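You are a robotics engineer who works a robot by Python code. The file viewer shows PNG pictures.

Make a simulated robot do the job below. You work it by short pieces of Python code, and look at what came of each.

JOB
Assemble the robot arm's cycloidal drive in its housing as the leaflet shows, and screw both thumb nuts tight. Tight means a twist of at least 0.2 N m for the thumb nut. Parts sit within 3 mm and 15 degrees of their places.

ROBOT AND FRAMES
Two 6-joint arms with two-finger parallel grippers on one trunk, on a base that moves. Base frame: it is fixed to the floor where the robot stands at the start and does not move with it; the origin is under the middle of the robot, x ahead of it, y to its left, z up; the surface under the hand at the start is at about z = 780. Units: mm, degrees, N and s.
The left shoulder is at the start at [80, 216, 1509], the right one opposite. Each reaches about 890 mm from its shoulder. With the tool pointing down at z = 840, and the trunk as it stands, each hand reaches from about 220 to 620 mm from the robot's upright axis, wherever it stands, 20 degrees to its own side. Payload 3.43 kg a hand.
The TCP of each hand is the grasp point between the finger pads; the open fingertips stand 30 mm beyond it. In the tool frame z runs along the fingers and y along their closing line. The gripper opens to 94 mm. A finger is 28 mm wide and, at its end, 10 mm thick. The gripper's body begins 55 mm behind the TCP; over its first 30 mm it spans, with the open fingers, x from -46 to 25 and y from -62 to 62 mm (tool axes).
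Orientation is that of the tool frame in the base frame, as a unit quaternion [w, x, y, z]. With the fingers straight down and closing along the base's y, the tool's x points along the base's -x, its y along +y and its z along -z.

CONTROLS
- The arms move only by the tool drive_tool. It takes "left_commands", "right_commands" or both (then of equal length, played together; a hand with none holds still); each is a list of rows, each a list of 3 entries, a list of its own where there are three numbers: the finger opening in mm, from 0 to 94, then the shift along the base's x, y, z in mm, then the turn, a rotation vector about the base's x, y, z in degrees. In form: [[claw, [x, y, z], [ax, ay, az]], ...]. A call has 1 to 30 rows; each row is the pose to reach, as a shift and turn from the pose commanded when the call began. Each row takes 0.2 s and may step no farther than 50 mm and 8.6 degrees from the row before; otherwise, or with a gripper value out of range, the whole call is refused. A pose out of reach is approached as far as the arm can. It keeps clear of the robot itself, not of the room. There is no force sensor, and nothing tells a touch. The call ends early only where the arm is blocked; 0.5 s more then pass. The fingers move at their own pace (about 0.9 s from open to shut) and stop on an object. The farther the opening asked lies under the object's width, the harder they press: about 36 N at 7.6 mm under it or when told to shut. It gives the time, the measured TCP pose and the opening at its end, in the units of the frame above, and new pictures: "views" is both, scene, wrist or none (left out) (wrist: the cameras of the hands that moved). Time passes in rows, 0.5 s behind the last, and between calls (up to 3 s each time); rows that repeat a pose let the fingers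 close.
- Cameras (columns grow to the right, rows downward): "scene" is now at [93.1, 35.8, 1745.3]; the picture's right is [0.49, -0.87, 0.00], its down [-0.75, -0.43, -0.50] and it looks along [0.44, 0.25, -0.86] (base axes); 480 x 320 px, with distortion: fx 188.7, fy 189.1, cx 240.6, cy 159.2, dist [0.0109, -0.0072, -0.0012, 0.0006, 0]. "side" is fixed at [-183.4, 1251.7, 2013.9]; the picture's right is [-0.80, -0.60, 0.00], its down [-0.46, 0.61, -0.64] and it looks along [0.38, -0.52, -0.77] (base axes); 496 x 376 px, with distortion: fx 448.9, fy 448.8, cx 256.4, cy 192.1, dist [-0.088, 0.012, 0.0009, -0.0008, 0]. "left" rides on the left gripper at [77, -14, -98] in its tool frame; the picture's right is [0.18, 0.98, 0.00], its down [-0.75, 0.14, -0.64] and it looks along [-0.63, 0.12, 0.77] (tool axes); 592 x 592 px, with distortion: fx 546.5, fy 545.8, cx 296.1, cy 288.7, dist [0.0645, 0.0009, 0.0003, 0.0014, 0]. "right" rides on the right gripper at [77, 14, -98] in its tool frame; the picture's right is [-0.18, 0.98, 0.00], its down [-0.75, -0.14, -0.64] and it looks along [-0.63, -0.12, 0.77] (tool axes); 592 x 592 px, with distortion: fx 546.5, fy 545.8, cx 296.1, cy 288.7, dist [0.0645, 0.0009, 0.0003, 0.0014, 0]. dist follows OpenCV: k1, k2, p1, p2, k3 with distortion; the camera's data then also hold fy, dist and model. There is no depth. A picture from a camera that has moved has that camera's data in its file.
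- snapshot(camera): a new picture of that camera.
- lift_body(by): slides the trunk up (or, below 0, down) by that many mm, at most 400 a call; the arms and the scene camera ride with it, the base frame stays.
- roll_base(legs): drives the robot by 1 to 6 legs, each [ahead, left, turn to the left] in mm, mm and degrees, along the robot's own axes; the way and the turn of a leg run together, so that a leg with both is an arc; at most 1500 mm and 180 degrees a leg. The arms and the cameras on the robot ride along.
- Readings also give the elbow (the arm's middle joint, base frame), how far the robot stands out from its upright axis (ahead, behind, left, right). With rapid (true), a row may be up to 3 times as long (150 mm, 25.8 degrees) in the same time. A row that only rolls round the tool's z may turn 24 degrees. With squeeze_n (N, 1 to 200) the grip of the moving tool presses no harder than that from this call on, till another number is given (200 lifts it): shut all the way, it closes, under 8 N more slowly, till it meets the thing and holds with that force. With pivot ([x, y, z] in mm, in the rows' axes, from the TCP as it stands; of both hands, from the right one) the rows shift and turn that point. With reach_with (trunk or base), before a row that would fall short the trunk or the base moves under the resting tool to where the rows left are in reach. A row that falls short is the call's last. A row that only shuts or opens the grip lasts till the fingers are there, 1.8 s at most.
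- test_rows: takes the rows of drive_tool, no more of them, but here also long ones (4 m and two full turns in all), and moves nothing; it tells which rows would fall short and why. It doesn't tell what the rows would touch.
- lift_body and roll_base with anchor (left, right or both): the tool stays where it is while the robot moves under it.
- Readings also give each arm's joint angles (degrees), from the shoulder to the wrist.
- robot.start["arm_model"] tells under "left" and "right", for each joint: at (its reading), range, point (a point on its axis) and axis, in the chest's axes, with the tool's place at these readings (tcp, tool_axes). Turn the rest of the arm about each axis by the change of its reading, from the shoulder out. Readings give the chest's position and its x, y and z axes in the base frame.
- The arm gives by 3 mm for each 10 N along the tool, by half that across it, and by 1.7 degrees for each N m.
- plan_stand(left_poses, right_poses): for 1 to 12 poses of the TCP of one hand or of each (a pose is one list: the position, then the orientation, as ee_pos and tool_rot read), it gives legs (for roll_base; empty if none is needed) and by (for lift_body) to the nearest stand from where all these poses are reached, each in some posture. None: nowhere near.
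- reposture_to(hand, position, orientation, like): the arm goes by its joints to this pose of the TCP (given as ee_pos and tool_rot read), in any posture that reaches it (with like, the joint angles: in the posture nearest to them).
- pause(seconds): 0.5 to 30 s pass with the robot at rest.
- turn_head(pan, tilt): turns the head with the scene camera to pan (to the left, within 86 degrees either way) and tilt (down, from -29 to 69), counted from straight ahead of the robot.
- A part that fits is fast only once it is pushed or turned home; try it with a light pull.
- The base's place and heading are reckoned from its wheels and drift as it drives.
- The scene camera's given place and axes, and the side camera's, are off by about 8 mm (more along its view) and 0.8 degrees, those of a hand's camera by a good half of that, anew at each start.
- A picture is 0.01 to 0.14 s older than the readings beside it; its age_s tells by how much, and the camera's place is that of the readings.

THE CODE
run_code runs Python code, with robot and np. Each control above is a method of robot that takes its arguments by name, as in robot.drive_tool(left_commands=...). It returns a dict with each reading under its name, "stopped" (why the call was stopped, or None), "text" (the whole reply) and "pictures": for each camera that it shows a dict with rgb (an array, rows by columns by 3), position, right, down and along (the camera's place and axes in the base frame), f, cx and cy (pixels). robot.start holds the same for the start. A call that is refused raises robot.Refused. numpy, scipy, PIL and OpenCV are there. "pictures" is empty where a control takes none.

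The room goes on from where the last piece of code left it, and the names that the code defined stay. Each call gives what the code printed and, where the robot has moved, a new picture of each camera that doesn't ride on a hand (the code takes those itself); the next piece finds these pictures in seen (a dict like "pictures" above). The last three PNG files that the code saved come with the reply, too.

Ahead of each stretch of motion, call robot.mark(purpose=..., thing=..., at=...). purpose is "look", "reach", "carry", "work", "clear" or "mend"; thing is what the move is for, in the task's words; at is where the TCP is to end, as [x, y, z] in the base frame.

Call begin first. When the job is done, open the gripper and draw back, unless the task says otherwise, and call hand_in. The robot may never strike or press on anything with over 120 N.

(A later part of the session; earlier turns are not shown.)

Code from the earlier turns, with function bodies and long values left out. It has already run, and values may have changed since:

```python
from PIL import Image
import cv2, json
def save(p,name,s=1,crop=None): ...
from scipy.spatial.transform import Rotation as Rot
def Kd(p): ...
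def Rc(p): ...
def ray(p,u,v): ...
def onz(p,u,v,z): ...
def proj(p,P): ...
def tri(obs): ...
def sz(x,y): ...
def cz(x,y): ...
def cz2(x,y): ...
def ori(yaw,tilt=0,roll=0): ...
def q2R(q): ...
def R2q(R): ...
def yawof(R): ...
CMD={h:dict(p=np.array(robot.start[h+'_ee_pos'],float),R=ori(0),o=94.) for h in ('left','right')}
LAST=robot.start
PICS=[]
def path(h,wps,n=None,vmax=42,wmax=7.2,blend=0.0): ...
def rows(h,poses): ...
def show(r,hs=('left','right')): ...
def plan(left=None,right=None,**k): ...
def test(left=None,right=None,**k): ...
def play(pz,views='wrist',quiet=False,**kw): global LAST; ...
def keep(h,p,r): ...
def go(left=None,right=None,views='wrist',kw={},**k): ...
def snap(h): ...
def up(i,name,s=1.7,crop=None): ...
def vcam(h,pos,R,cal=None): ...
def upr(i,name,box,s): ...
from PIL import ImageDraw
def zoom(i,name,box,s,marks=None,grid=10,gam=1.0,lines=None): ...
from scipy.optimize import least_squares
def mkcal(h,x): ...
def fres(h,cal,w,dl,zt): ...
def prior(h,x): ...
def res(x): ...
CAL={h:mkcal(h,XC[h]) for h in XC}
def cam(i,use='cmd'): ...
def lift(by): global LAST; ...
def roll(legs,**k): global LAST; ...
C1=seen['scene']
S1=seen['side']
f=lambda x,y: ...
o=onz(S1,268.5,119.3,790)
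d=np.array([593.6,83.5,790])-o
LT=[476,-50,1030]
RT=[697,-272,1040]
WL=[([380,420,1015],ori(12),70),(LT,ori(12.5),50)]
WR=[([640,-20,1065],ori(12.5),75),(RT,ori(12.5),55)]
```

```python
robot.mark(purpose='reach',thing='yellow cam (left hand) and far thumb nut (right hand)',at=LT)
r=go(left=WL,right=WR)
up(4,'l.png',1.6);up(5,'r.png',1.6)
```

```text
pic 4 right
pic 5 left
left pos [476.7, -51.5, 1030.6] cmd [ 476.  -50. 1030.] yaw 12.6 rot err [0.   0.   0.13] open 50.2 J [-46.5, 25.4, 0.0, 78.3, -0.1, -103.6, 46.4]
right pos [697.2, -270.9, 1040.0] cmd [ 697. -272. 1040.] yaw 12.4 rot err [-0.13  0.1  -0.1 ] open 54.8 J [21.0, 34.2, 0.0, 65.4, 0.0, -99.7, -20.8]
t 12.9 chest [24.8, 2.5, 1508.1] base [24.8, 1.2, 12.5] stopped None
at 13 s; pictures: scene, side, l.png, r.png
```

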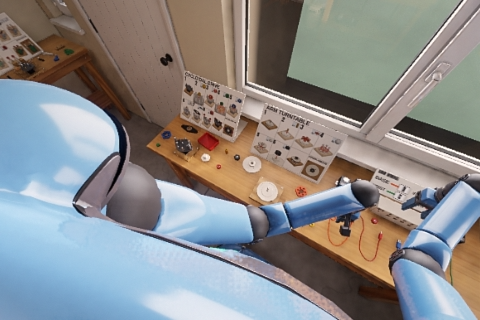

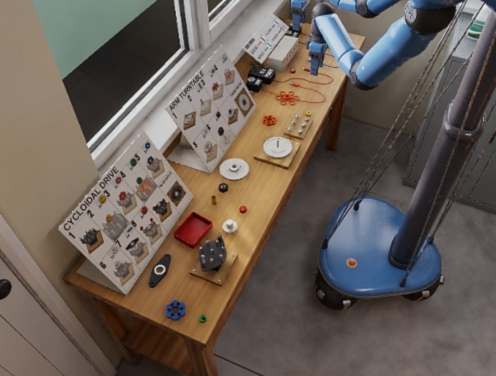

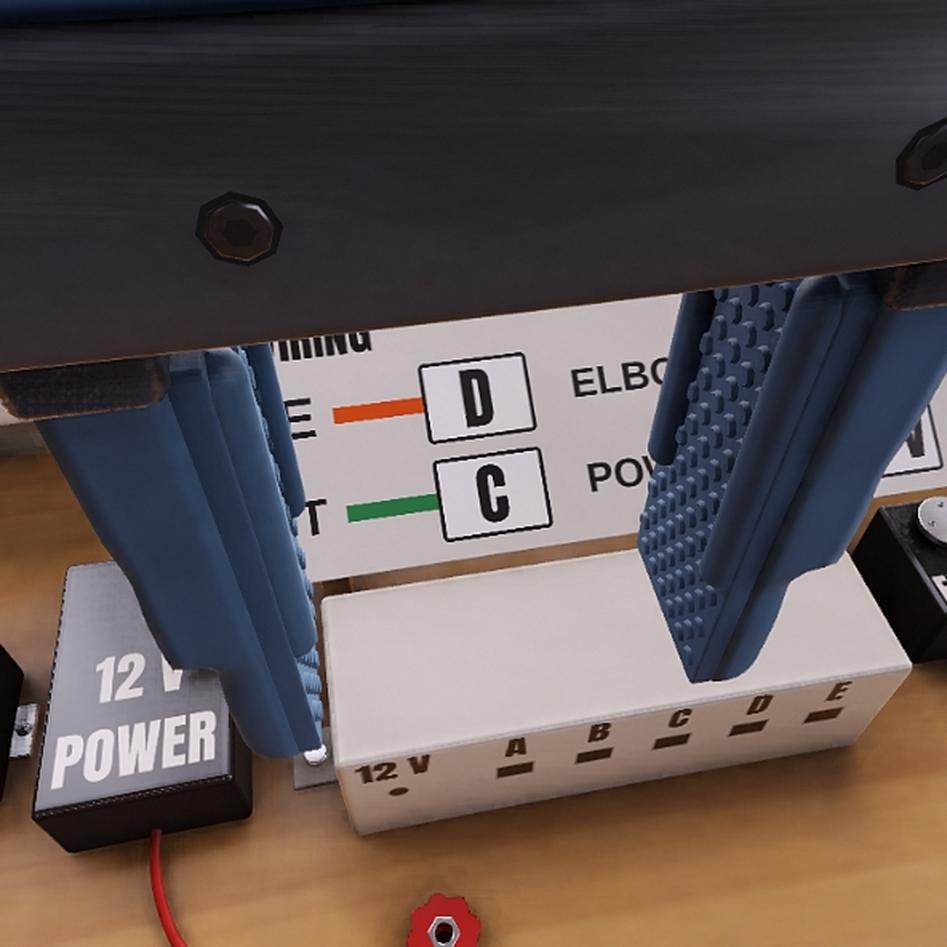

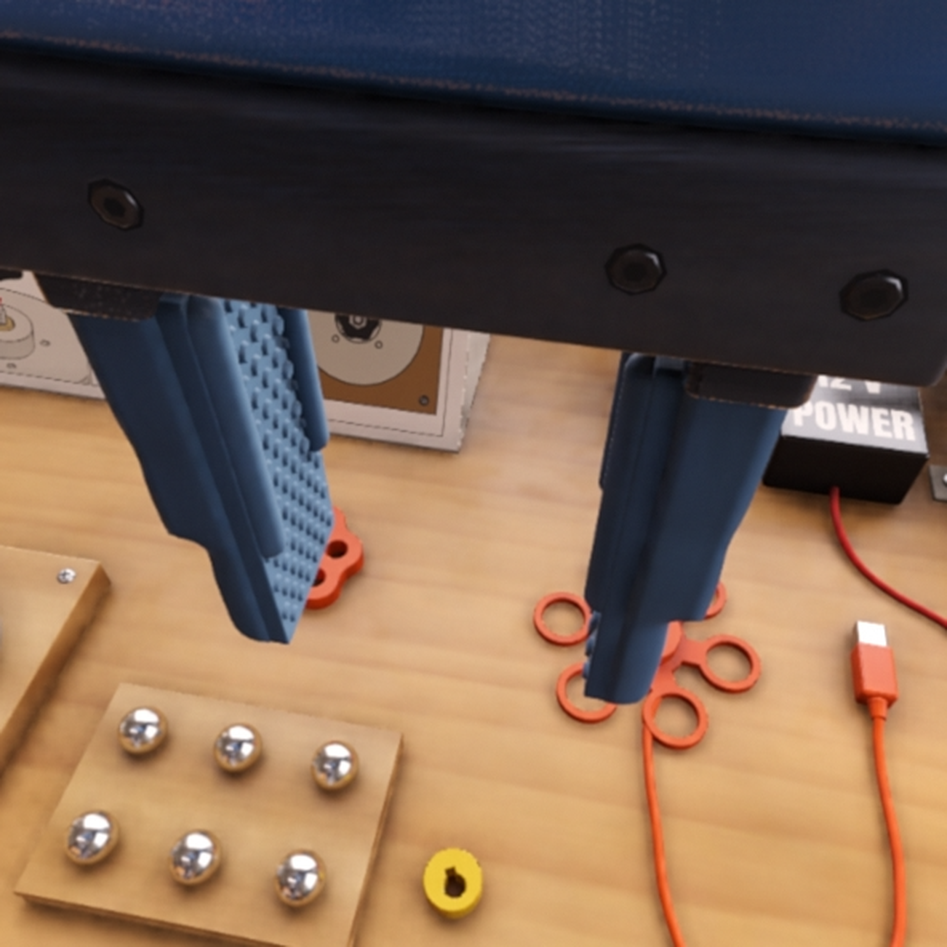

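```python
print('nut',onz(cam(4),591-443/1.6,591-931/1.6,794),'box',onz(cam(4),591-358/1.6,591-834/1.6,780),'yellow',onz(cam(5),591-453/1.6,591-877/1.6,790))
def lift(by):
    global LAST
    z0=LAST['trunk travel left (down, up)'][1]
    r=robot.lift_body(by=by); LAST=r
    print(r['trunk travel left (down, up)'])
    for h in CMD: CMD[h]['p']=CMD[h]['p']+[0,0,z0-r['trunk travel left (down, up)'][1]]
    show(r); return r
r=lift(-135)
snap('left');snap('right')
up(6,'l.png',1.6);up(7,'r.png',1.6)
```

```text
nut [ 704.38 -259.16  794.  ] box [ 740.63 -223.38  780.  ] yellow [487.83 -43.4  790.  ]
[-705.0, 135.0]
left pos [476.6, -52.3, 897.5] cmd [476. -50. 895.] yaw 12.6 rot err [0.   0.   0.13] open 50.2 J [-46.5, 25.5, 0.0, 78.2, -0.1, -103.6, 46.4]
right pos [697.3, -270.5, 905.6] cmd [ 697. -272.  905.] yaw 12.4 rot err [-0.14  0.22 -0.1 ] open 54.8 J [21.0, 34.3, 0.0, 65.0, 0.0, -99.5, -20.8]
t 15.1 chest [24.6, 3.7, 1373.7] base [24.9, 1.2, 12.5] stopped None
pic 6 left
pic 7 right
at 15 s; pictures: scene, side, l.png, r.png
```

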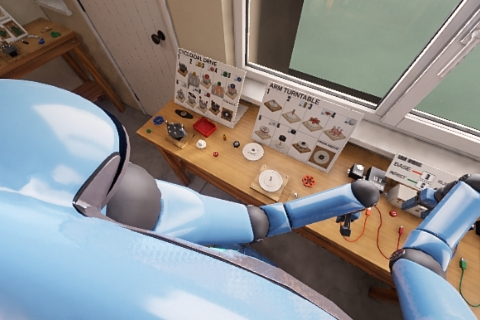

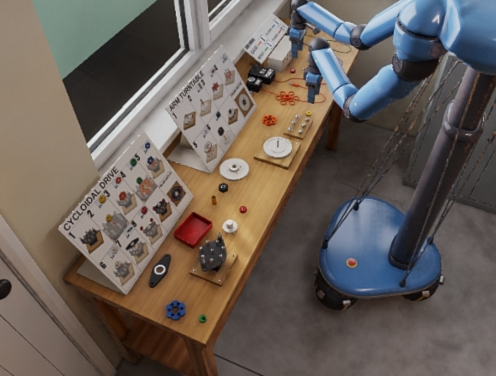

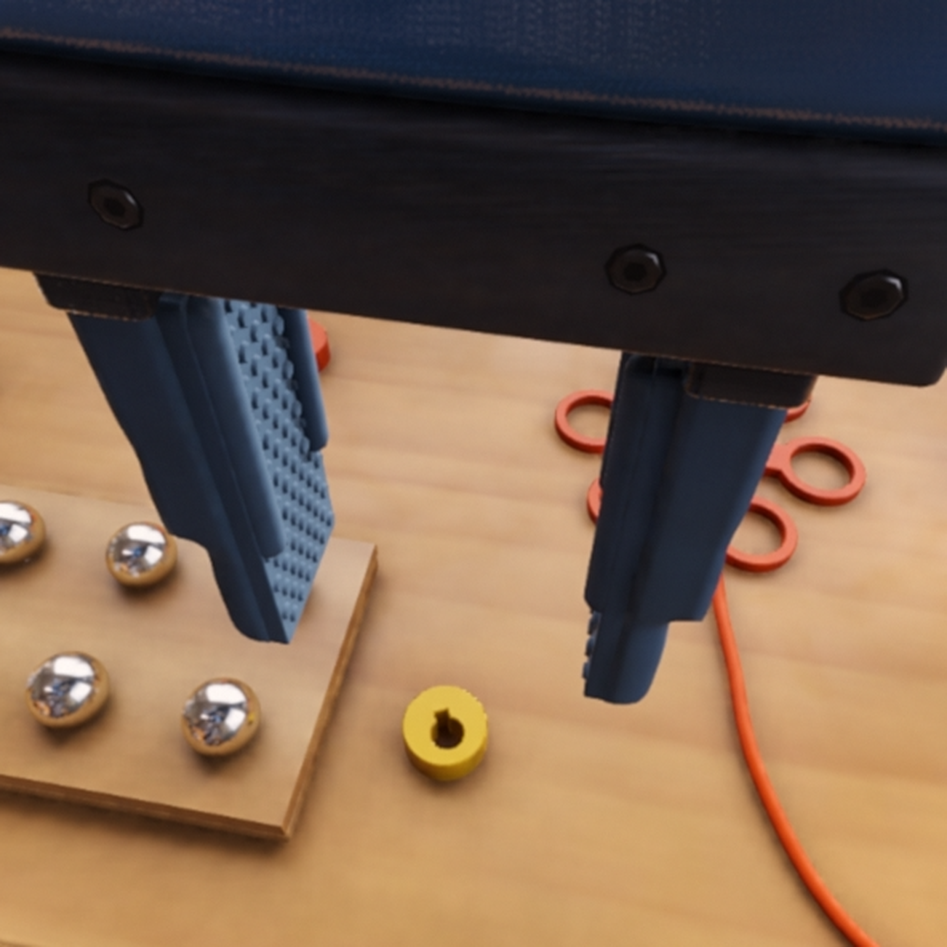

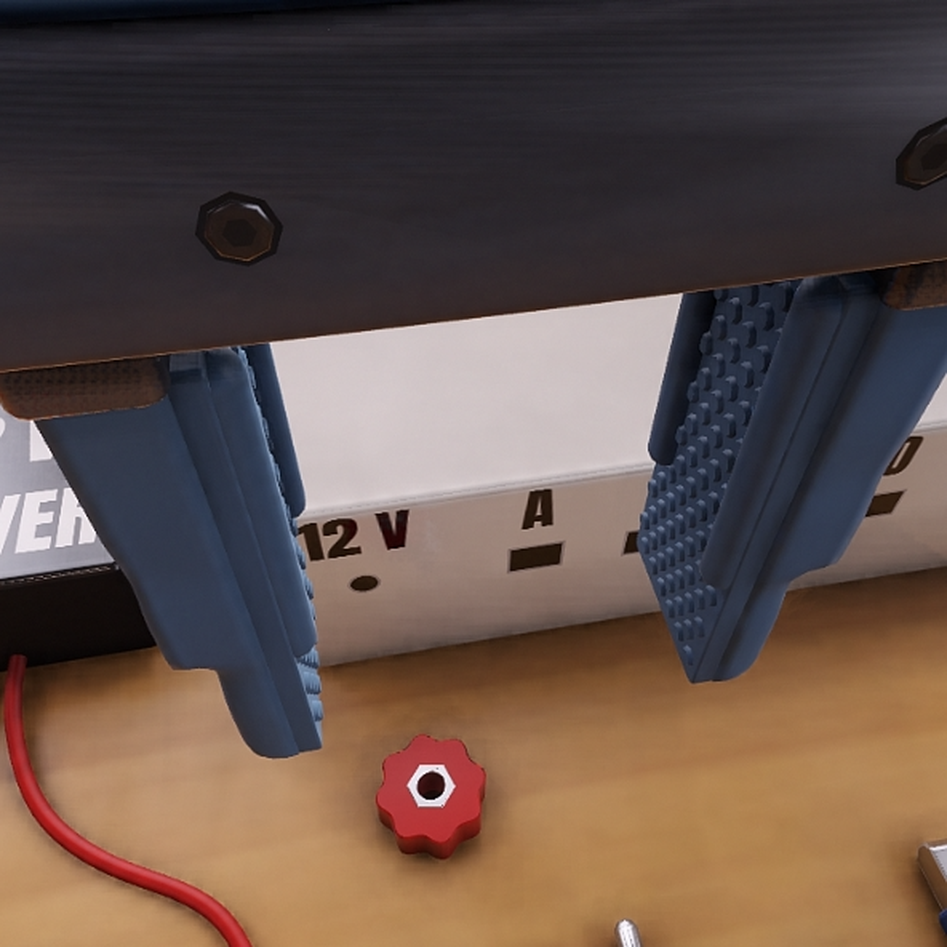

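```python
def rect(c,ctr,z,half=20,ppm=12,yaw=0):
    """top view: image up = heading yaw, left = +90deg"""
    n=int(2*half*ppm); g=(np.arange(n)+.5)/ppm-half
    a=np.radians(yaw); ex=np.array([np.cos(a),np.sin(a)]); ey=np.array([-np.sin(a),np.cos(a)])
    C,Rr=np.meshgrid(g,g)
    XY=np.array(ctr[:2])[None,None]-Rr[...,None]*ex-C[...,None]*ey
    uv=fproj(c,np.concatenate([XY,np.full((n,n,1),z)],2).reshape(-1,3)).reshape(n,n,2).astype(np.float32)
    return cv2.remap(c['rgb'],uv[...,0],uv[...,1],cv2.INTER_CUBIC)
def fproj(c,P):
    Q=(np.atleast_2d(P)-np.array(c['position']))@Rc(c)
    x=Q[:,0]/Q[:,2];y=Q[:,1]/Q[:,2];k1,k2,p1,p2,k3=c['dist'];r2=x*x+y*y;g=1+k1*r2+k2*r2*r2
    return np.c_[c['f']*(x*g+2*p1*x*y+p2*(r2+2*x*x))+c['cx'],c['fy']*(y*g+p1*(r2+2*y*y)+2*p2*x*y)+c['cy']]
def rview(c,ctr,z,half=20,ppm=12,gam=1,lines=(),step=5,yaw=0):
    a=rect(c,ctr,z,half,ppm,yaw)
    if gam!=1: a=(255*(a/255.)**gam).astype(np.uint8)
    im=Image.fromarray(a);d=ImageDraw.Draw(im)
    ca,sa=np.cos(np.radians(yaw)),np.sin(np.radians(yaw))
    def f(x,y):
        dx,dy=x-ctr[0],y-ctr[1]; return ((half-(-sa*dx+ca*dy))*ppm,(half-(ca*dx+sa*dy))*ppm)
    if yaw==0:
        for x in np.arange(np.ceil((ctr[0]-half)/step)*step,ctr[0]+half,step):
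            v=f(x,0)[1]; d.line([0,v,8,v],fill='cyan'); d.text((10,v-5),'%g'%x,fill='cyan')
        for y in np.arange(np.ceil((ctr[1]-half)/step)*step,ctr[1]+half,step):
            u=f(0,y)[0]; d.line([u,0,u,8],fill='cyan'); d.text((u-8,10),'%g'%y,fill='cyan')
    for L in lines:
        col='lime'
        if isinstance(L,tuple): L,col=L
        L=np.array(L,float)
        if L.shape[1]==3:
            o=np.array(c['position']); L=o+(L-o)*((z-o[2])/(L[:,2]-o[2]))[:,None]
        d.line([f(x,y) for x,y in L[:,:2]],fill=col)
    return im
def hcat(ims,name):
    W=sum(i.width for i in ims);H=max(i.height for i in ims);o=Image.new('RGB',(W,H));x=0
    for i in ims:o.paste(i,(x,0));x+=i.width
    o.save(name)
def circ(c,r,z,n=72):
    a=np.linspace(0,2*np.pi,n+1);return np.c_[c[0]+r*np.cos(a),c[1]+r*np.sin(a),np.full(n+1,z)]
U=lambda x,y:(591-(x/1.6-.5),591-(y/1.6-.5))
print(tri([(cam(4),*U(443,931)),(cam(7),*U(431,785))]))
print(tri([(cam(5),*U(453,877)),(cam(6),*U(446,726))]))
print(tri([(cam(5),*U(872,622)),(cam(1),30/1.5+8,290/1.5)]))
hcat([rview(cam(5),(488,-43),790,18,16),rview(cam(6),(488,-43),790,18,16)],'a.png')
hcat([rview(cam(4),(704,-259),792,18,16),rview(cam(7),(704,-259),792,18,16)],'b.png')
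```

```text
(array([ 706.24, -258.54,  787.09]), [array([ 0.2, -0. ]), array([-0.2,  0. ])])
(array([492.54, -40.39, 771.83]), [array([ 0.6, -0. ]), array([-0.8,  0. ])])
(array([ 652.61, -168.46,  804.53]), [array([ 0.2, -0.2]), array([-0.1,  0.2])])
at 15 s; pictures: a.png, b.png
```

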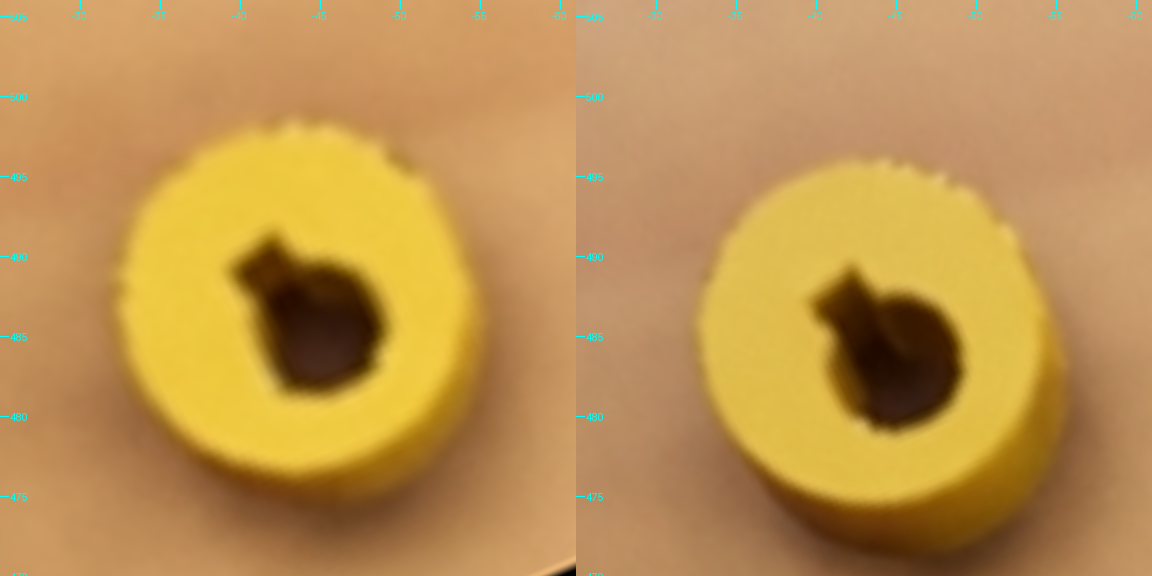

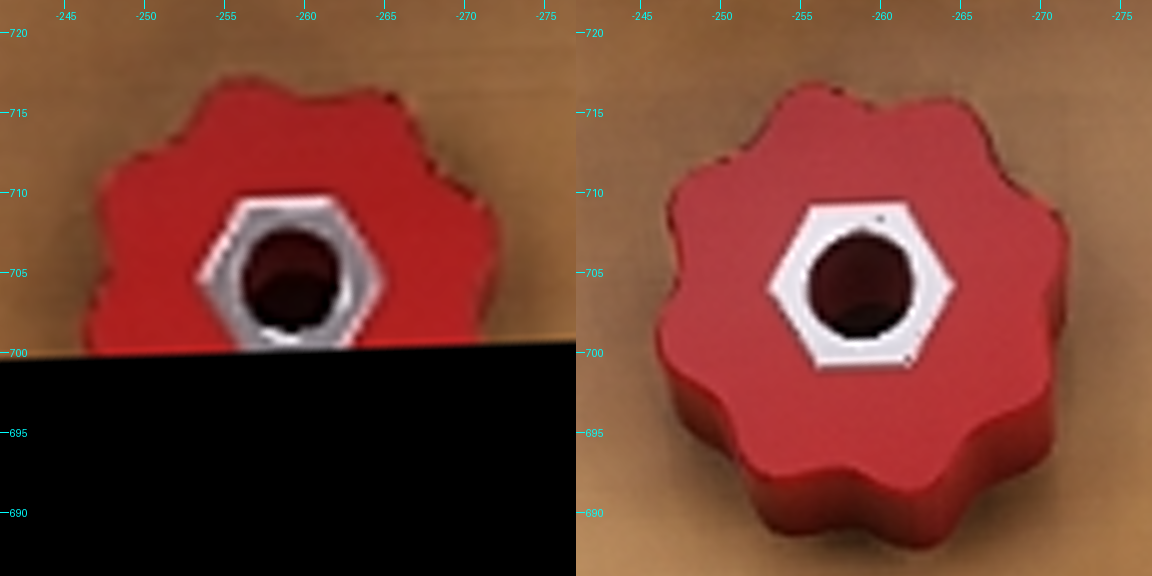

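```python
def fcam(h,o,sy):
    c=vcam(h,[0,-sy*o/2,0],Rot.identity(),CAL); return c
print('A outer step',tri([(fcam('left',93.9,-1),49,186),(fcam('left',2.9,-1),256.5,221.5)]))
print('B outer step',tri([(fcam('left',93.9,1),573,271),(fcam('left',2.9,1),391,243)]))
print('B inner step',tri([(fcam('left',93.9,1),545,261),(fcam('left',2.9,1),370.5,235.5)]))
print('A top',tri([(fcam('left',93.9,-1),117,135.2),(fcam('left',2.9,-1),289,166.6)]))
def onx(c,u,v,x):
    r=ray(c,u,v);o=c['position'];return o+r*(x-o[0])/r[0]
for x in (14,10,6):
    print(x,[np.round(onx(fcam('left',2.9,1),u,v,x),1).tolist() for u,v in [(352,179),(363,189),(367,210),(370.5,235.5),(391,243),(399,285),(423,377)]])
c3=cam(3)
Hc=np.array([345.4,739.8]);
L=[]
for k in range(7):
    a=np.radians(-77.5+k*360/7);pc_=Hc+34*np.array([np.cos(a),np.sin(a)])
    L+=[fproj(c3,circ(pc_,3.5,868)),(fproj(c3,circ(pc_,5,843)),'red')]
L+=[fproj(c3,circ(Hc,3,868)),(fproj(c3,circ(Hc,4,843)),'red')]
for sg in (1,-1):
    pc_=Hc+sg*52*np.array([np.cos(np.radians(-77.5)),np.sin(np.radians(-77.5))])
    L+=[(fproj(c3,circ(pc_,7,843)),'red'),(fproj(c3,circ(pc_,7,873)),'yellow'),fproj(c3,circ(pc_,2.5,888))]
zoom(3,'a.png',(180,0,480,220),5,grid=20,lines=L,gam=0.7)
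```

```text
A outer step (array([ 14.61, -14.53,   0.11]), [array([-0. ,  0.4]), array([ 0.1, -0.4])])
B outer step (array([14.51, 14.73,  0.46]), [array([-0.1,  0.4]), array([ 0.1, -0.4])])
B inner step (array([11.95, 11.09,  6.56]), [array([-0.2,  1.2]), array([ 0.2, -1.2])])
A top (array([14.52, -7.44, 29.31]), [array([-0. ,  0.1]), array([ 0. , -0.1])])
14 [[14.0, 7.4, 29.5], [14.0, 10.2, 25.0], [14.0, 10.3, 14.4], [14.0, 10.1, 2.8], [14.0, 14.9, 1.0], [14.0, 14.7, -14.7], [14.0, 15.5, -40.5]]
10 [[10.0, 9.0, 37.2], [10.0, 11.9, 32.4], [10.0, 12.1, 21.2], [10.0, 11.8, 9.0], [10.0, 17.0, 7.1], [10.0, 16.7, -9.5], [10.0, 17.5, -36.7]]
6 [[6.0, 10.6, 44.9], [6.0, 13.7, 39.9], [6.0, 13.8, 28.1], [6.0, 13.6, 15.2], [6.0, 19.0, 13.2], [6.0, 18.7, -4.3], [6.0, 19.6, -33.0]]
at 15 s; pictures: a.png
```

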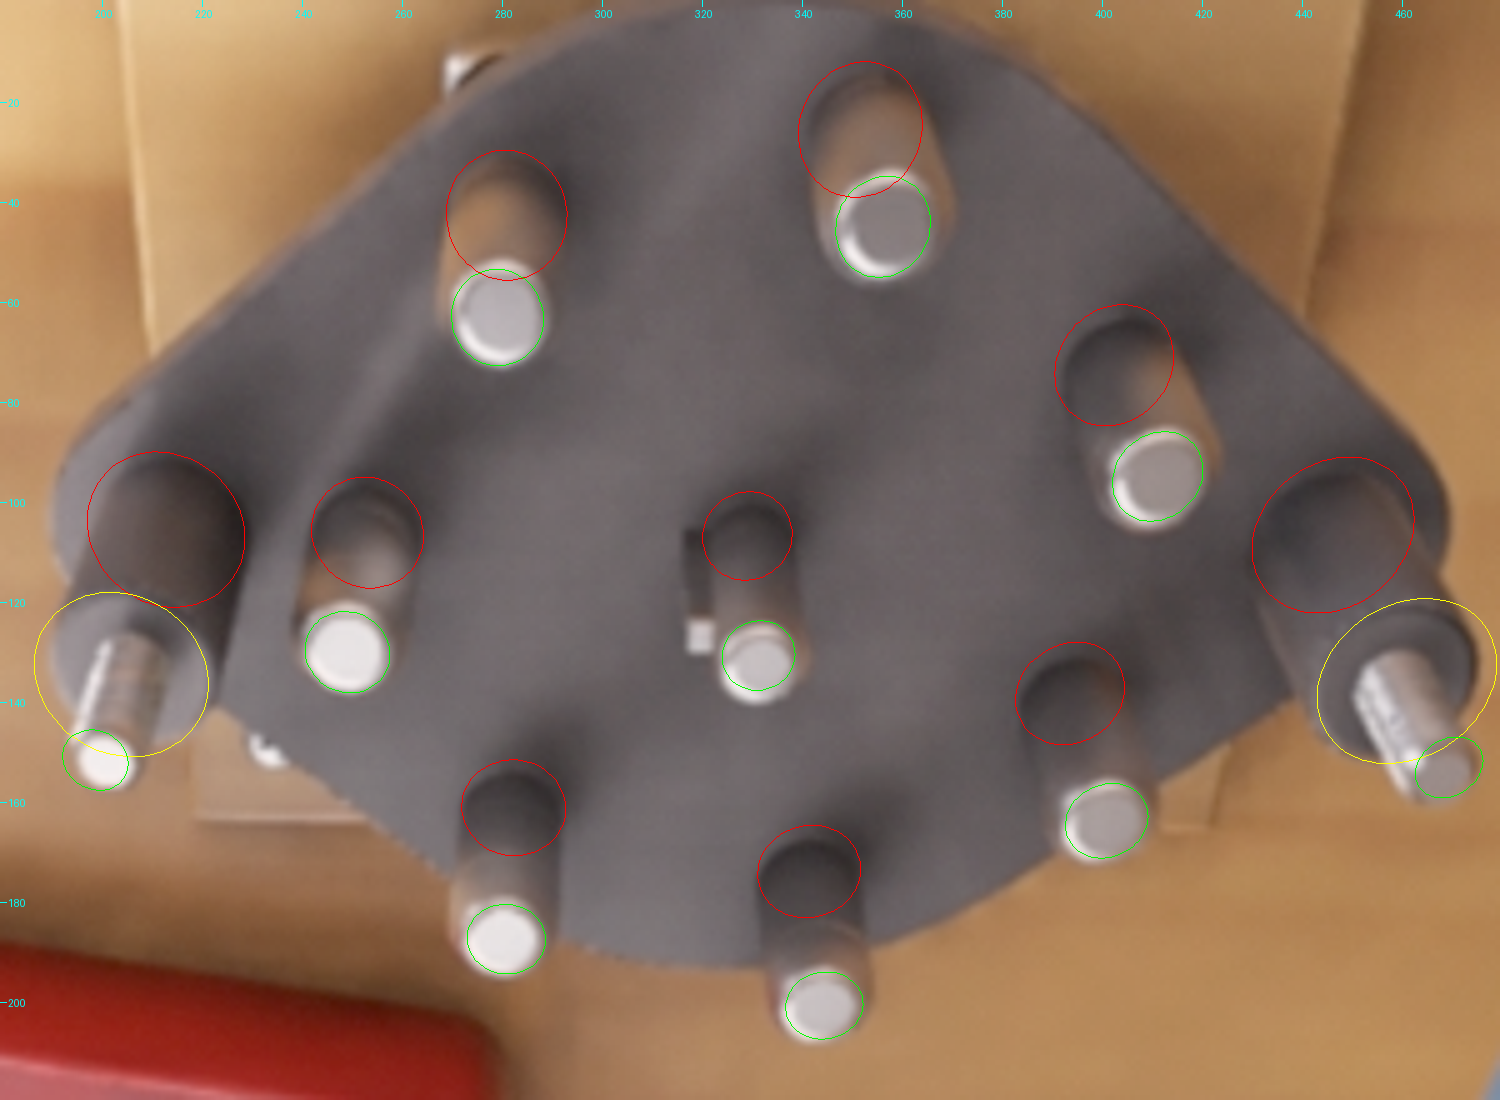

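```python
KA=-77.5
def dirv(a): return np.array([np.cos(np.radians(a)),np.sin(np.radians(a))])
def clear(psi,ctr,o):
    ex,ey=dirv(psi),dirv(psi+90);m=99
    for k in range(7):
        q=34*dirv(KA+k*360/7)-ctr;x,y=abs(q@ex),abs(q@ey)
        dx=max(x-14,0);dy=max(y-(o/2+10.3),o/2-y,0);m=min(m,np.hypot(dx,dy)-5)
    return m
for psi in range(-60,91,6): print(psi,round(clear(psi,2.3*dirv(KA),26),1),round(clear(psi,-2.3*dirv(KA),26),1))
```

```text
-60 2.6 1.8
-54 3.6 1.3
-48 4.1 -0.1
-42 3.9 0.2
-36 3.1 1.4
-30 2.4 2.5
-24 0.3 3.3
-18 -0.5 3.6
-12 0.5 3.6
-6 1.0 3.2
0 2.6 1.6
6 3.2 0.0
12 3.4 0.0
18 3.3 -0.1
24 2.8 1.3
30 1.3 3.2
36 0.4 3.6
42 -0.4 3.6
48 0.1 3.3
54 2.0 2.7
60 2.9 1.5
66 3.9 0.4
72 4.2 -0.2
78 3.7 1.0
84 2.7 1.6
90 1.7 2.9
at 15 s; pictures: none, as the robot has not moved
```

```python
WL=[([486,-43,853],ori(124),36)];WR=[([704,-259,853],ori(-7.5),44)]
test(left=WL,right=WR)
r=go(left=WL,right=WR)
iL=[i for i in (8,9) if PICS[i]['hand']=='left'][0];iR=17-iL
up(iL,'l.png',1.6);up(iR,'r.png',1.6)
hcat([rview(cam(iL),(486,-43),790,18,16),rview(cam(iR),(704,-259),792,18,16)],'a.png')
```

```text
17 rows: every row is in reach
pic 8 right
pic 9 left
left pos [487.0, -45.5, 854.5] cmd [486. -43. 853.] yaw 124.1 rot err [0.16 0.3  0.05] open 36.3 J [-45.1, 26.2, 0.0, 69.5, 0.0, -96.0, 156.7]
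right pos [704.5, -258.3, 854.3] cmd [ 704. -259.  853.] yaw -7.3 rot err [0.24 0.1  0.16] open 44.6 J [19.6, 35.9, 0.0, 53.0, 0.1, -89.0, 0.3]
t 19.5 chest [25.1, 3.6, 1373.6] base [24.8, 1.2, 12.5] stopped None
at 19 s; pictures: scene, side, l.png, r.png, a.png
```

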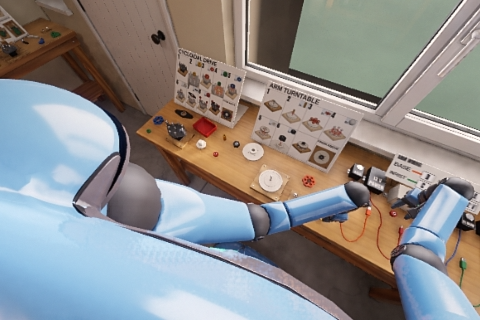

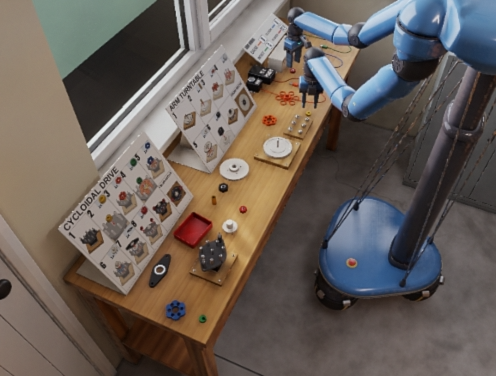

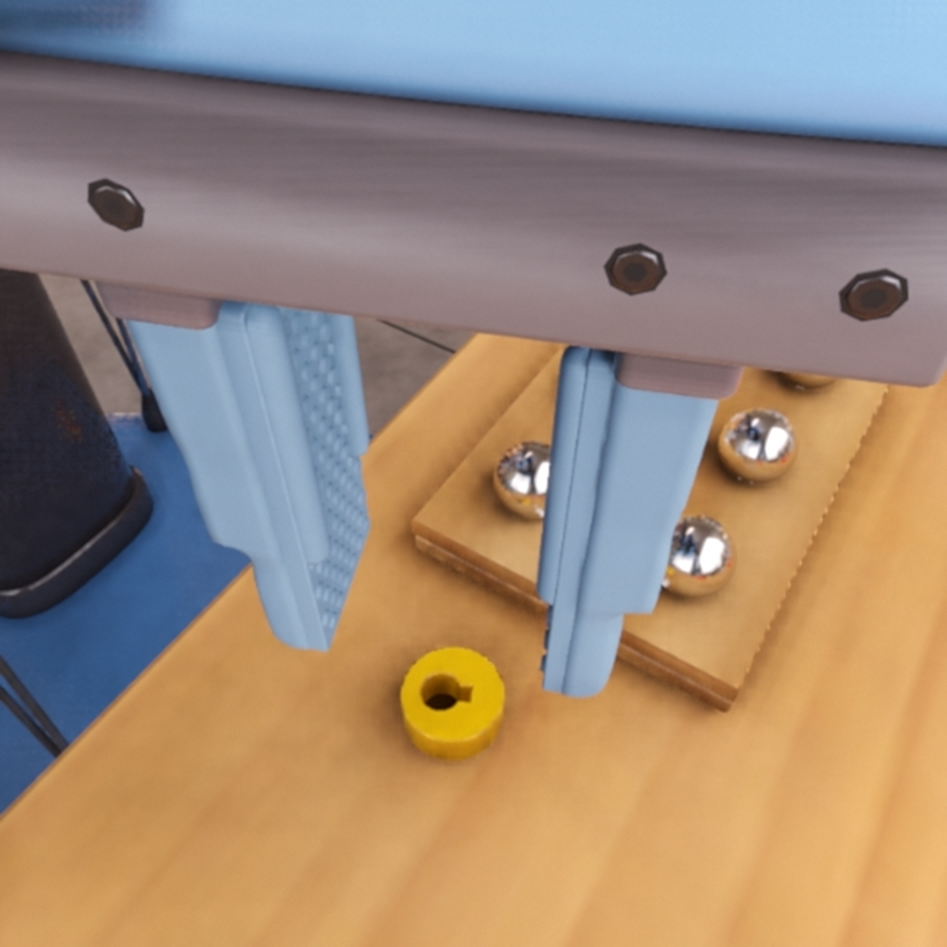

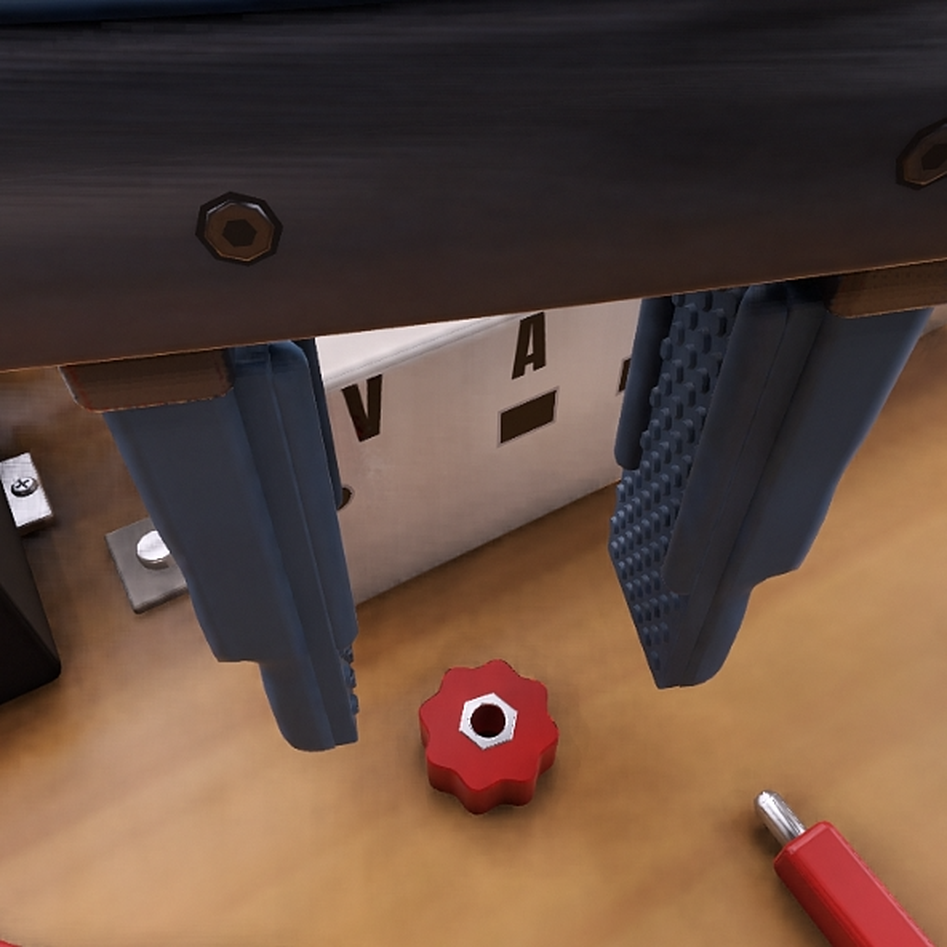

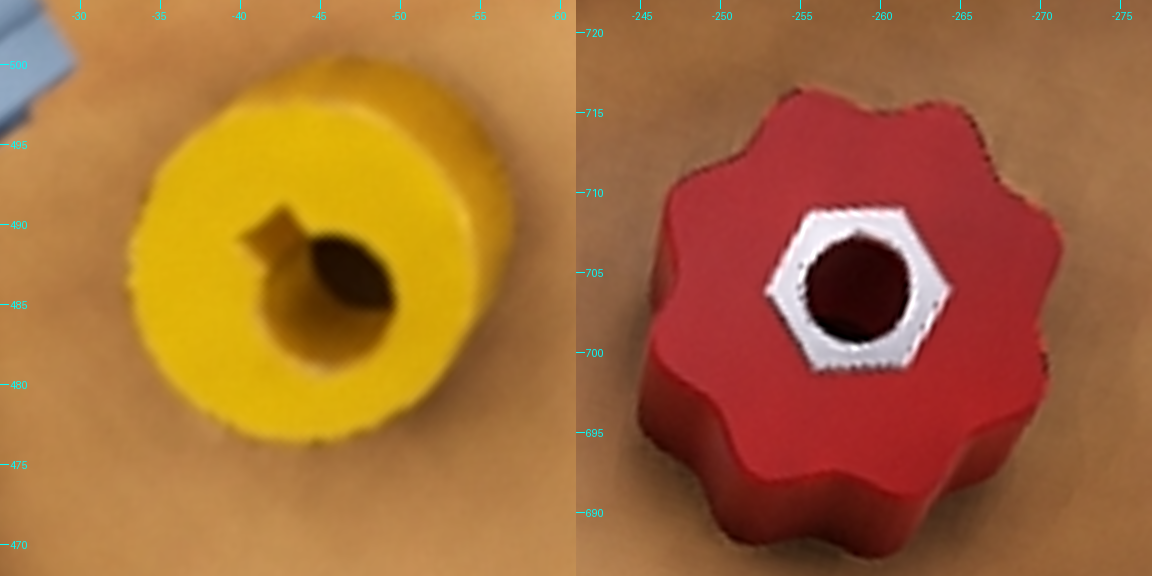

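```python
from scipy.ndimage import map_coordinates, gaussian_filter1d
def edges(c,P,T,rng=3.0,wt=None,sign=0):
    """P: 3D points, T: 3D points a little along the curve. returns image edge points, normals, strengths"""
    uv=fproj(c,P);t=fproj(c,T)-uv;t/=np.linalg.norm(t,axis=1)[:,None];n=np.c_[t[:,1],-t[:,0]]
    s=np.arange(-rng-1.5,rng+1.51,0.25);img=c['rgb'].astype(float)
    prof=0
    for dt in (-0.7,0,0.7):
        q=uv[:,None]+s[None,:,None]*n[:,None]+dt*t[:,None]
        prof=prof+np.stack([map_coordinates(img[...,k],[q[...,1],q[...,0]],order=1,mode='nearest') for k in range(3)],-1)/3
    g=gaussian_filter1d(prof,2.5,axis=1,order=1)*4
    if wt is None: m=np.linalg.norm(g,axis=2)
    else:
        m=g@np.array(wt,float); m=np.abs(m) if sign==0 else m*sign
    m[:,:6]=0;m[:,-6:]=0
    k=m.argmax(1);ii=np.arange(len(k));k=np.clip(k,1,len(s)-2)
    a,b,cc=m[ii,k-1],m[ii,k],m[ii,k+1];off=np.clip(0.5*(a-cc)/np.minimum(a-2*b+cc,-1e-9),-1,1)
    ok=(k>6)&(k<len(s)-7)&(uv[:,0]>3)&(uv[:,0]<588)&(uv[:,1]>3)&(uv[:,1]<588)
    return uv+(s[k]+off*.25)[:,None]*n,n,b*ok
def mfit(model,x0,rngs=(4,2.5,1.5),thr=4,prior=None,wt=None,sign=0,verbose=True):
    """model(x)-> list of (cam,P,T)"""
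    x=np.array(x0,float)
    for rg in rngs:
        E=[edges(c,P,T,rg,wt,sign) for c,P,T in model(x)]
        def rs(x):
            o=[np.sum((fproj(c,P)-e)*n,1)[b>thr] for (c,P,T),(e,n,b) in zip(model(x),E)]
            return np.concatenate(o+([np.array(prior(x))] if prior else []))
        s=least_squares(rs,x,loss='soft_l1',f_scale=0.3);x=s.x
    r=rs(x)
    if verbose: print('fit',x,'n',len(r),'med',np.round(np.median(abs(r)),2))
    return x
def arc(ctr,r,z,a0=0,a1=360,n=60):
    a=np.radians(np.linspace(a0,a1,n,endpoint=False));f=lambda a:np.c_[ctr[0]+r*np.cos(a),ctr[1]+r*np.sin(a),np.full(len(a),z)]
    return f(a),f(a+0.01)
def seg(A,B,n=8):
    A,B=np.array(A,float),np.array(B,float);t=np.linspace(0.15,0.85,n)[:,None];return A+(B-A)*t,A+(B-A)*(t+0.01)
cs={i:cam(i) for i in (5,6,9)}
uvs={}
for i,x0 in ((5,(487.3,-43.3)),(6,(485.3,-43.3)),(9,(487,-43.8))):
    x=mfit(lambda x:[(cs[i],*arc(x[:2],x[2],790))],[*x0,10.7],rngs=(2.5,1.5));uvs[i]=fproj(cs[i],[x[0],x[1],790])[0]
print(tri([(cs[i],*uvs[i]) for i in (6,9)]));print(tri([(cs[i],*uvs[i]) for i in (5,9)]))
print('tray top',tri([(cs[5],*U(403,733)),(cs[6],*U(376,545)),(cs[9],*U(739,690))]),tri([(cs[6],*U(285,826)),(cs[9],*U(413,525))]))
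print('tray bottom',tri([(cs[6],*U(287,838)),(cs[9],*U(417,546))]))
```

```text
fit [487.3  -43.36  10.77] n 60 med 0.1
fit [485.21 -43.47  10.66] n 60 med 0.11
fit [487.21 -44.    10.83] n 59 med 0.2
(array([486.26, -43.01, 787.39]), [array([-0.2, -0.1]), array([-0.2,  0.2])])
(array([487.23, -43.63, 789.83]), [array([-0.4, -0.4]), array([-0.8,  0.4])])
tray top (array([529.3 ,  -1.1 , 790.35]), [array([ 0.9, -1.7]), array([-0.7,  1.8]), array([-0.6, -0.9])]) (array([447.84, -19.07, 788.8 ]), [array([-0.2, -0.2]), array([-0.2,  0.1])])
tray bottom (array([447.8 , -18.09, 779.25]), [array([-0.4, -0.4]), array([-0.4,  0.3])])
at 19 s; pictures: none, as the robot has not moved
```

```python
c9=cam(9)
xt=mfit(lambda x:[(c9,*arc(x[:2],x[2],788.5))],[486.7,-43.4,10.9],rngs=(2.5,1.5))
xb=mfit(lambda x:[(c9,*arc(xt[:2],xt[2],x[0],-100,10,20))],[779],rngs=(3,2))
xh=mfit(lambda x:[(c9,*arc(x[:2],x[2],788.5,80,360,30))],[484.5,-44.9,4.3],rngs=(2.5,1.5))
print('ecc',np.linalg.norm(xt[:2]-xh[:2]),np.degrees(np.arctan2(*(xt[:2]-xh[:2])[::-1])))
uvs={};cs={i:cam(i) for i in (4,7,8)}
for i,x0 in ((4,(704.5,-259.2)),(7,(704.2,-258.8)),(8,(704,-258.5))):
    x=mfit(lambda x:[(cs[i],*arc(x[:2],x[2],792))],[*x0,3.2],rngs=(2,1.5));uvs[i]=fproj(cs[i],[x[0],x[1],792])[0]
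print(tri([(cs[i],*uvs[i]) for i in (4,7,8)]),tri([(cs[i],*uvs[i]) for i in (7,8)]),onz(cs[8],*uvs[8],790.3))
print('port A',tri([(cs[4],*U(515,770)),(cs[7],*U(535,556)),(cs[8],*U(527,417))]))
print('box top',onx(dict(cs[7]),*U(500,482),748))
```

```text
fit [486.66 -43.48  10.92] n 59 med 0.2
fit [780.09] n 20 med 0.11
fit [484.64 -45.04   4.14] n 30 med 0.14
ecc 2.5529163904729852 37.688435430817
fit [ 704.52 -259.19    3.19] n 50 med 0.14
fit [ 704.13 -258.82    3.34] n 60 med 0.13
fit [ 703.89 -258.6     3.34] n 60 med 0.18
(array([ 704.97, -258.93,  789.76]), [array([ 0.3, -0.1]), array([-0.6, -0.1]), array([0.3, 0.3])]) (array([ 704.47, -258.77,  790.9 ]), [array([-0. , -0.2]), array([0.1, 0.3])]) [ 704.63 -258.89  790.3 ]
port A (array([ 752.62, -282.85,  819.03]), [array([0.3, 0.1]), array([-0.6, -0.5]), array([0.3, 0.4])])
box top [ 748.   -272.88  853.27]
at 19 s; pictures: none, as the robot has not moved
```

```python
def grip(ops,views='wrist',n=1,**kw):
    pz={h:[(CMD[h]['p'].copy(),CMD[h]['R'],o)]*n for h,o in ops.items()}
    return play(pz,views,**kw)
robot.mark(purpose='reach',thing='yellow cam (left hand) and far thumb nut (right hand)',at=[486.6,-43.4,811.5])
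pz=plan(left=[([486.6,-43.4,811.5],ori(124),32)],right=[([704.6,-258.9,812.5],ori(-7.5),38)],n=4)
for h in pz: pz[h]+=[pz[h][-1],(pz[h][-1][0],pz[h][-1][1],0.)]
r=play(pz)
def lastpic(h): return max(i for i,p in enumerate(PICS) if p['hand']==h)
up(lastpic('left'),'l.png',3,(170,90,470,390));up(lastpic('right'),'r.png',3,(130,70,430,370))
```

```text
pic 10 right
pic 11 left
left pos [485.5, -44.6, 813.8] cmd [486.6 -43.4 811.5] yaw 124.1 rot err [0.32 0.35 0.05] open 20.8 J [-45.2, 27.0, 0.0, 60.7, 0.0, -88.1, 156.8]
right pos [704.9, -258.5, 813.1] cmd [ 704.6 -258.9  812.5] yaw -7.3 rot err [-0.24 -0.1   0.16] open 23.5 J [19.5, 38.4, 0.0, 41.0, -0.2, -79.2, 0.5]
t 21.4 chest [25.0, 3.6, 1373.6] base [24.8, 1.2, 12.5] stopped None
at 21 s; pictures: scene, side, l.png, r.png
```

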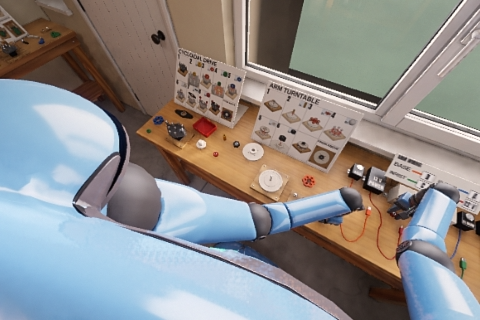

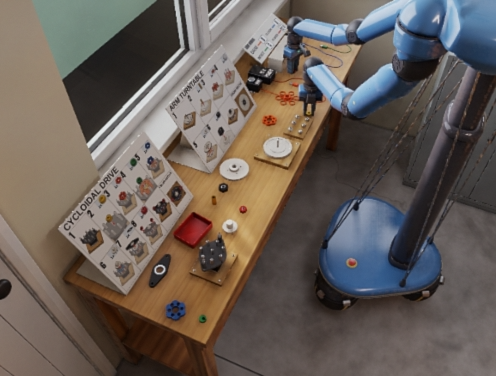

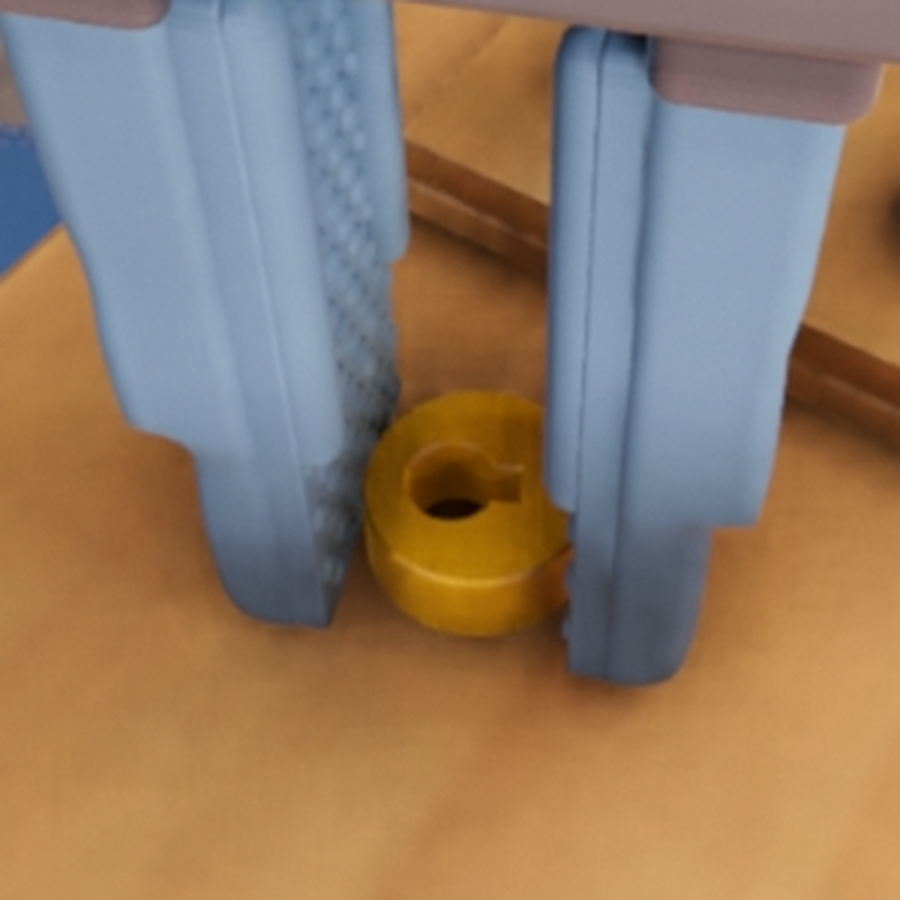

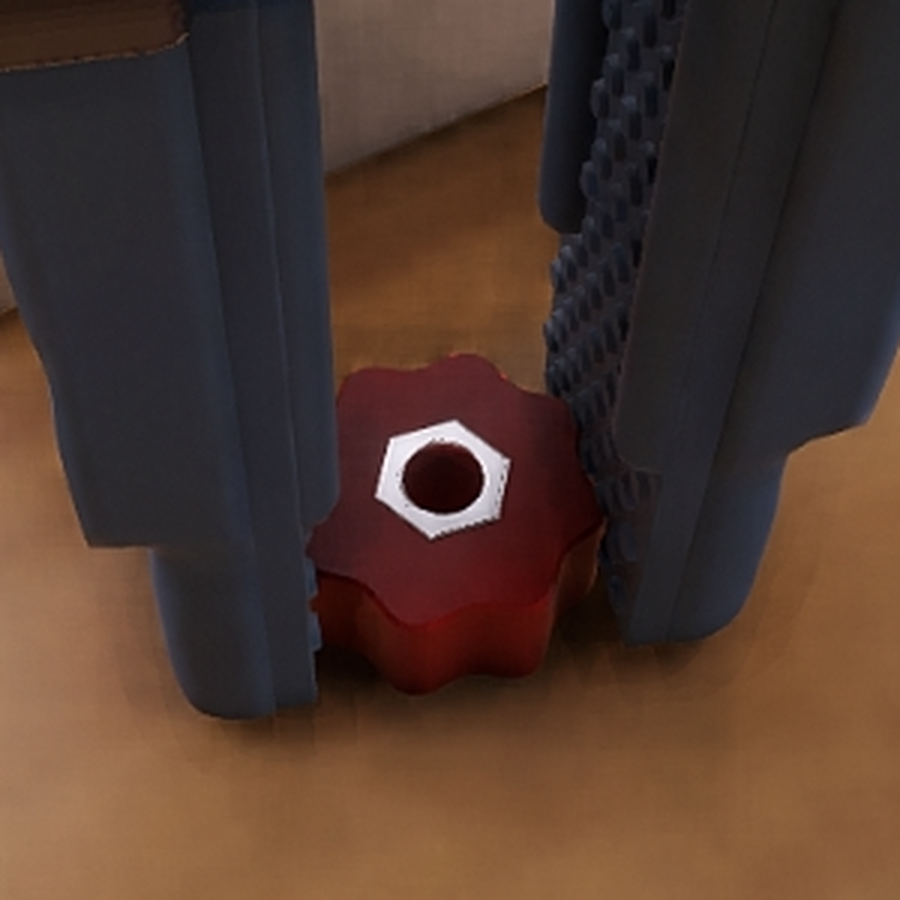

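```python
WL=[([486,-35,875],ori(120),0),([440,300,905],ori(66),0),([358,690,945],ori(12),0),([345,740,942],ori(8),0)]
WR=[([698,-260,870],ori(-5),0),([600,-270,912],ori(12.5),0)]
test(left=WL,right=WR)
robot.mark(purpose='carry',thing='yellow cam',at=[345,740,880])
```

```text
23 rows: every row is in reach
at 21 s; pictures: scene, side
```

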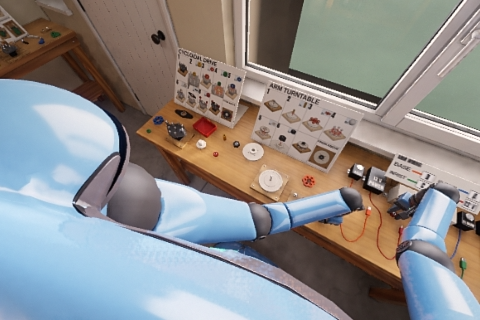

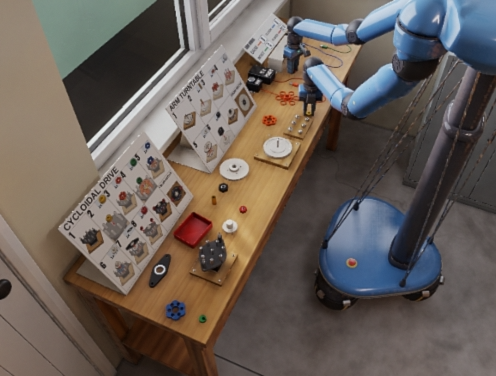

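```python
r=go(left=WL,right=WR)
iL=lastpic('left');up(iL,'l.png',2)
```

```text
pic 12 right
pic 13 left
left pos [344.6, 740.5, 940.2] cmd [345. 740. 942.] yaw 8.3 rot err [0.11 0.12 0.26] open 20.8 J [47.7, 41.1, 0.0, 59.3, -0.1, -100.4, -52.0]
right pos [601.7, -269.5, 913.2] cmd [ 600. -270.  912.] yaw 12.2 rot err [-0.1  -0.13 -0.33] open 23.5 J [22.5, 18.1, 0.0, 92.5, -0.1, -110.4, -22.1]
t 26.5 chest [24.9, 3.9, 1373.6] base [24.8, 1.2, 12.5] stopped None
at 26 s; pictures: scene, side, l.png
```

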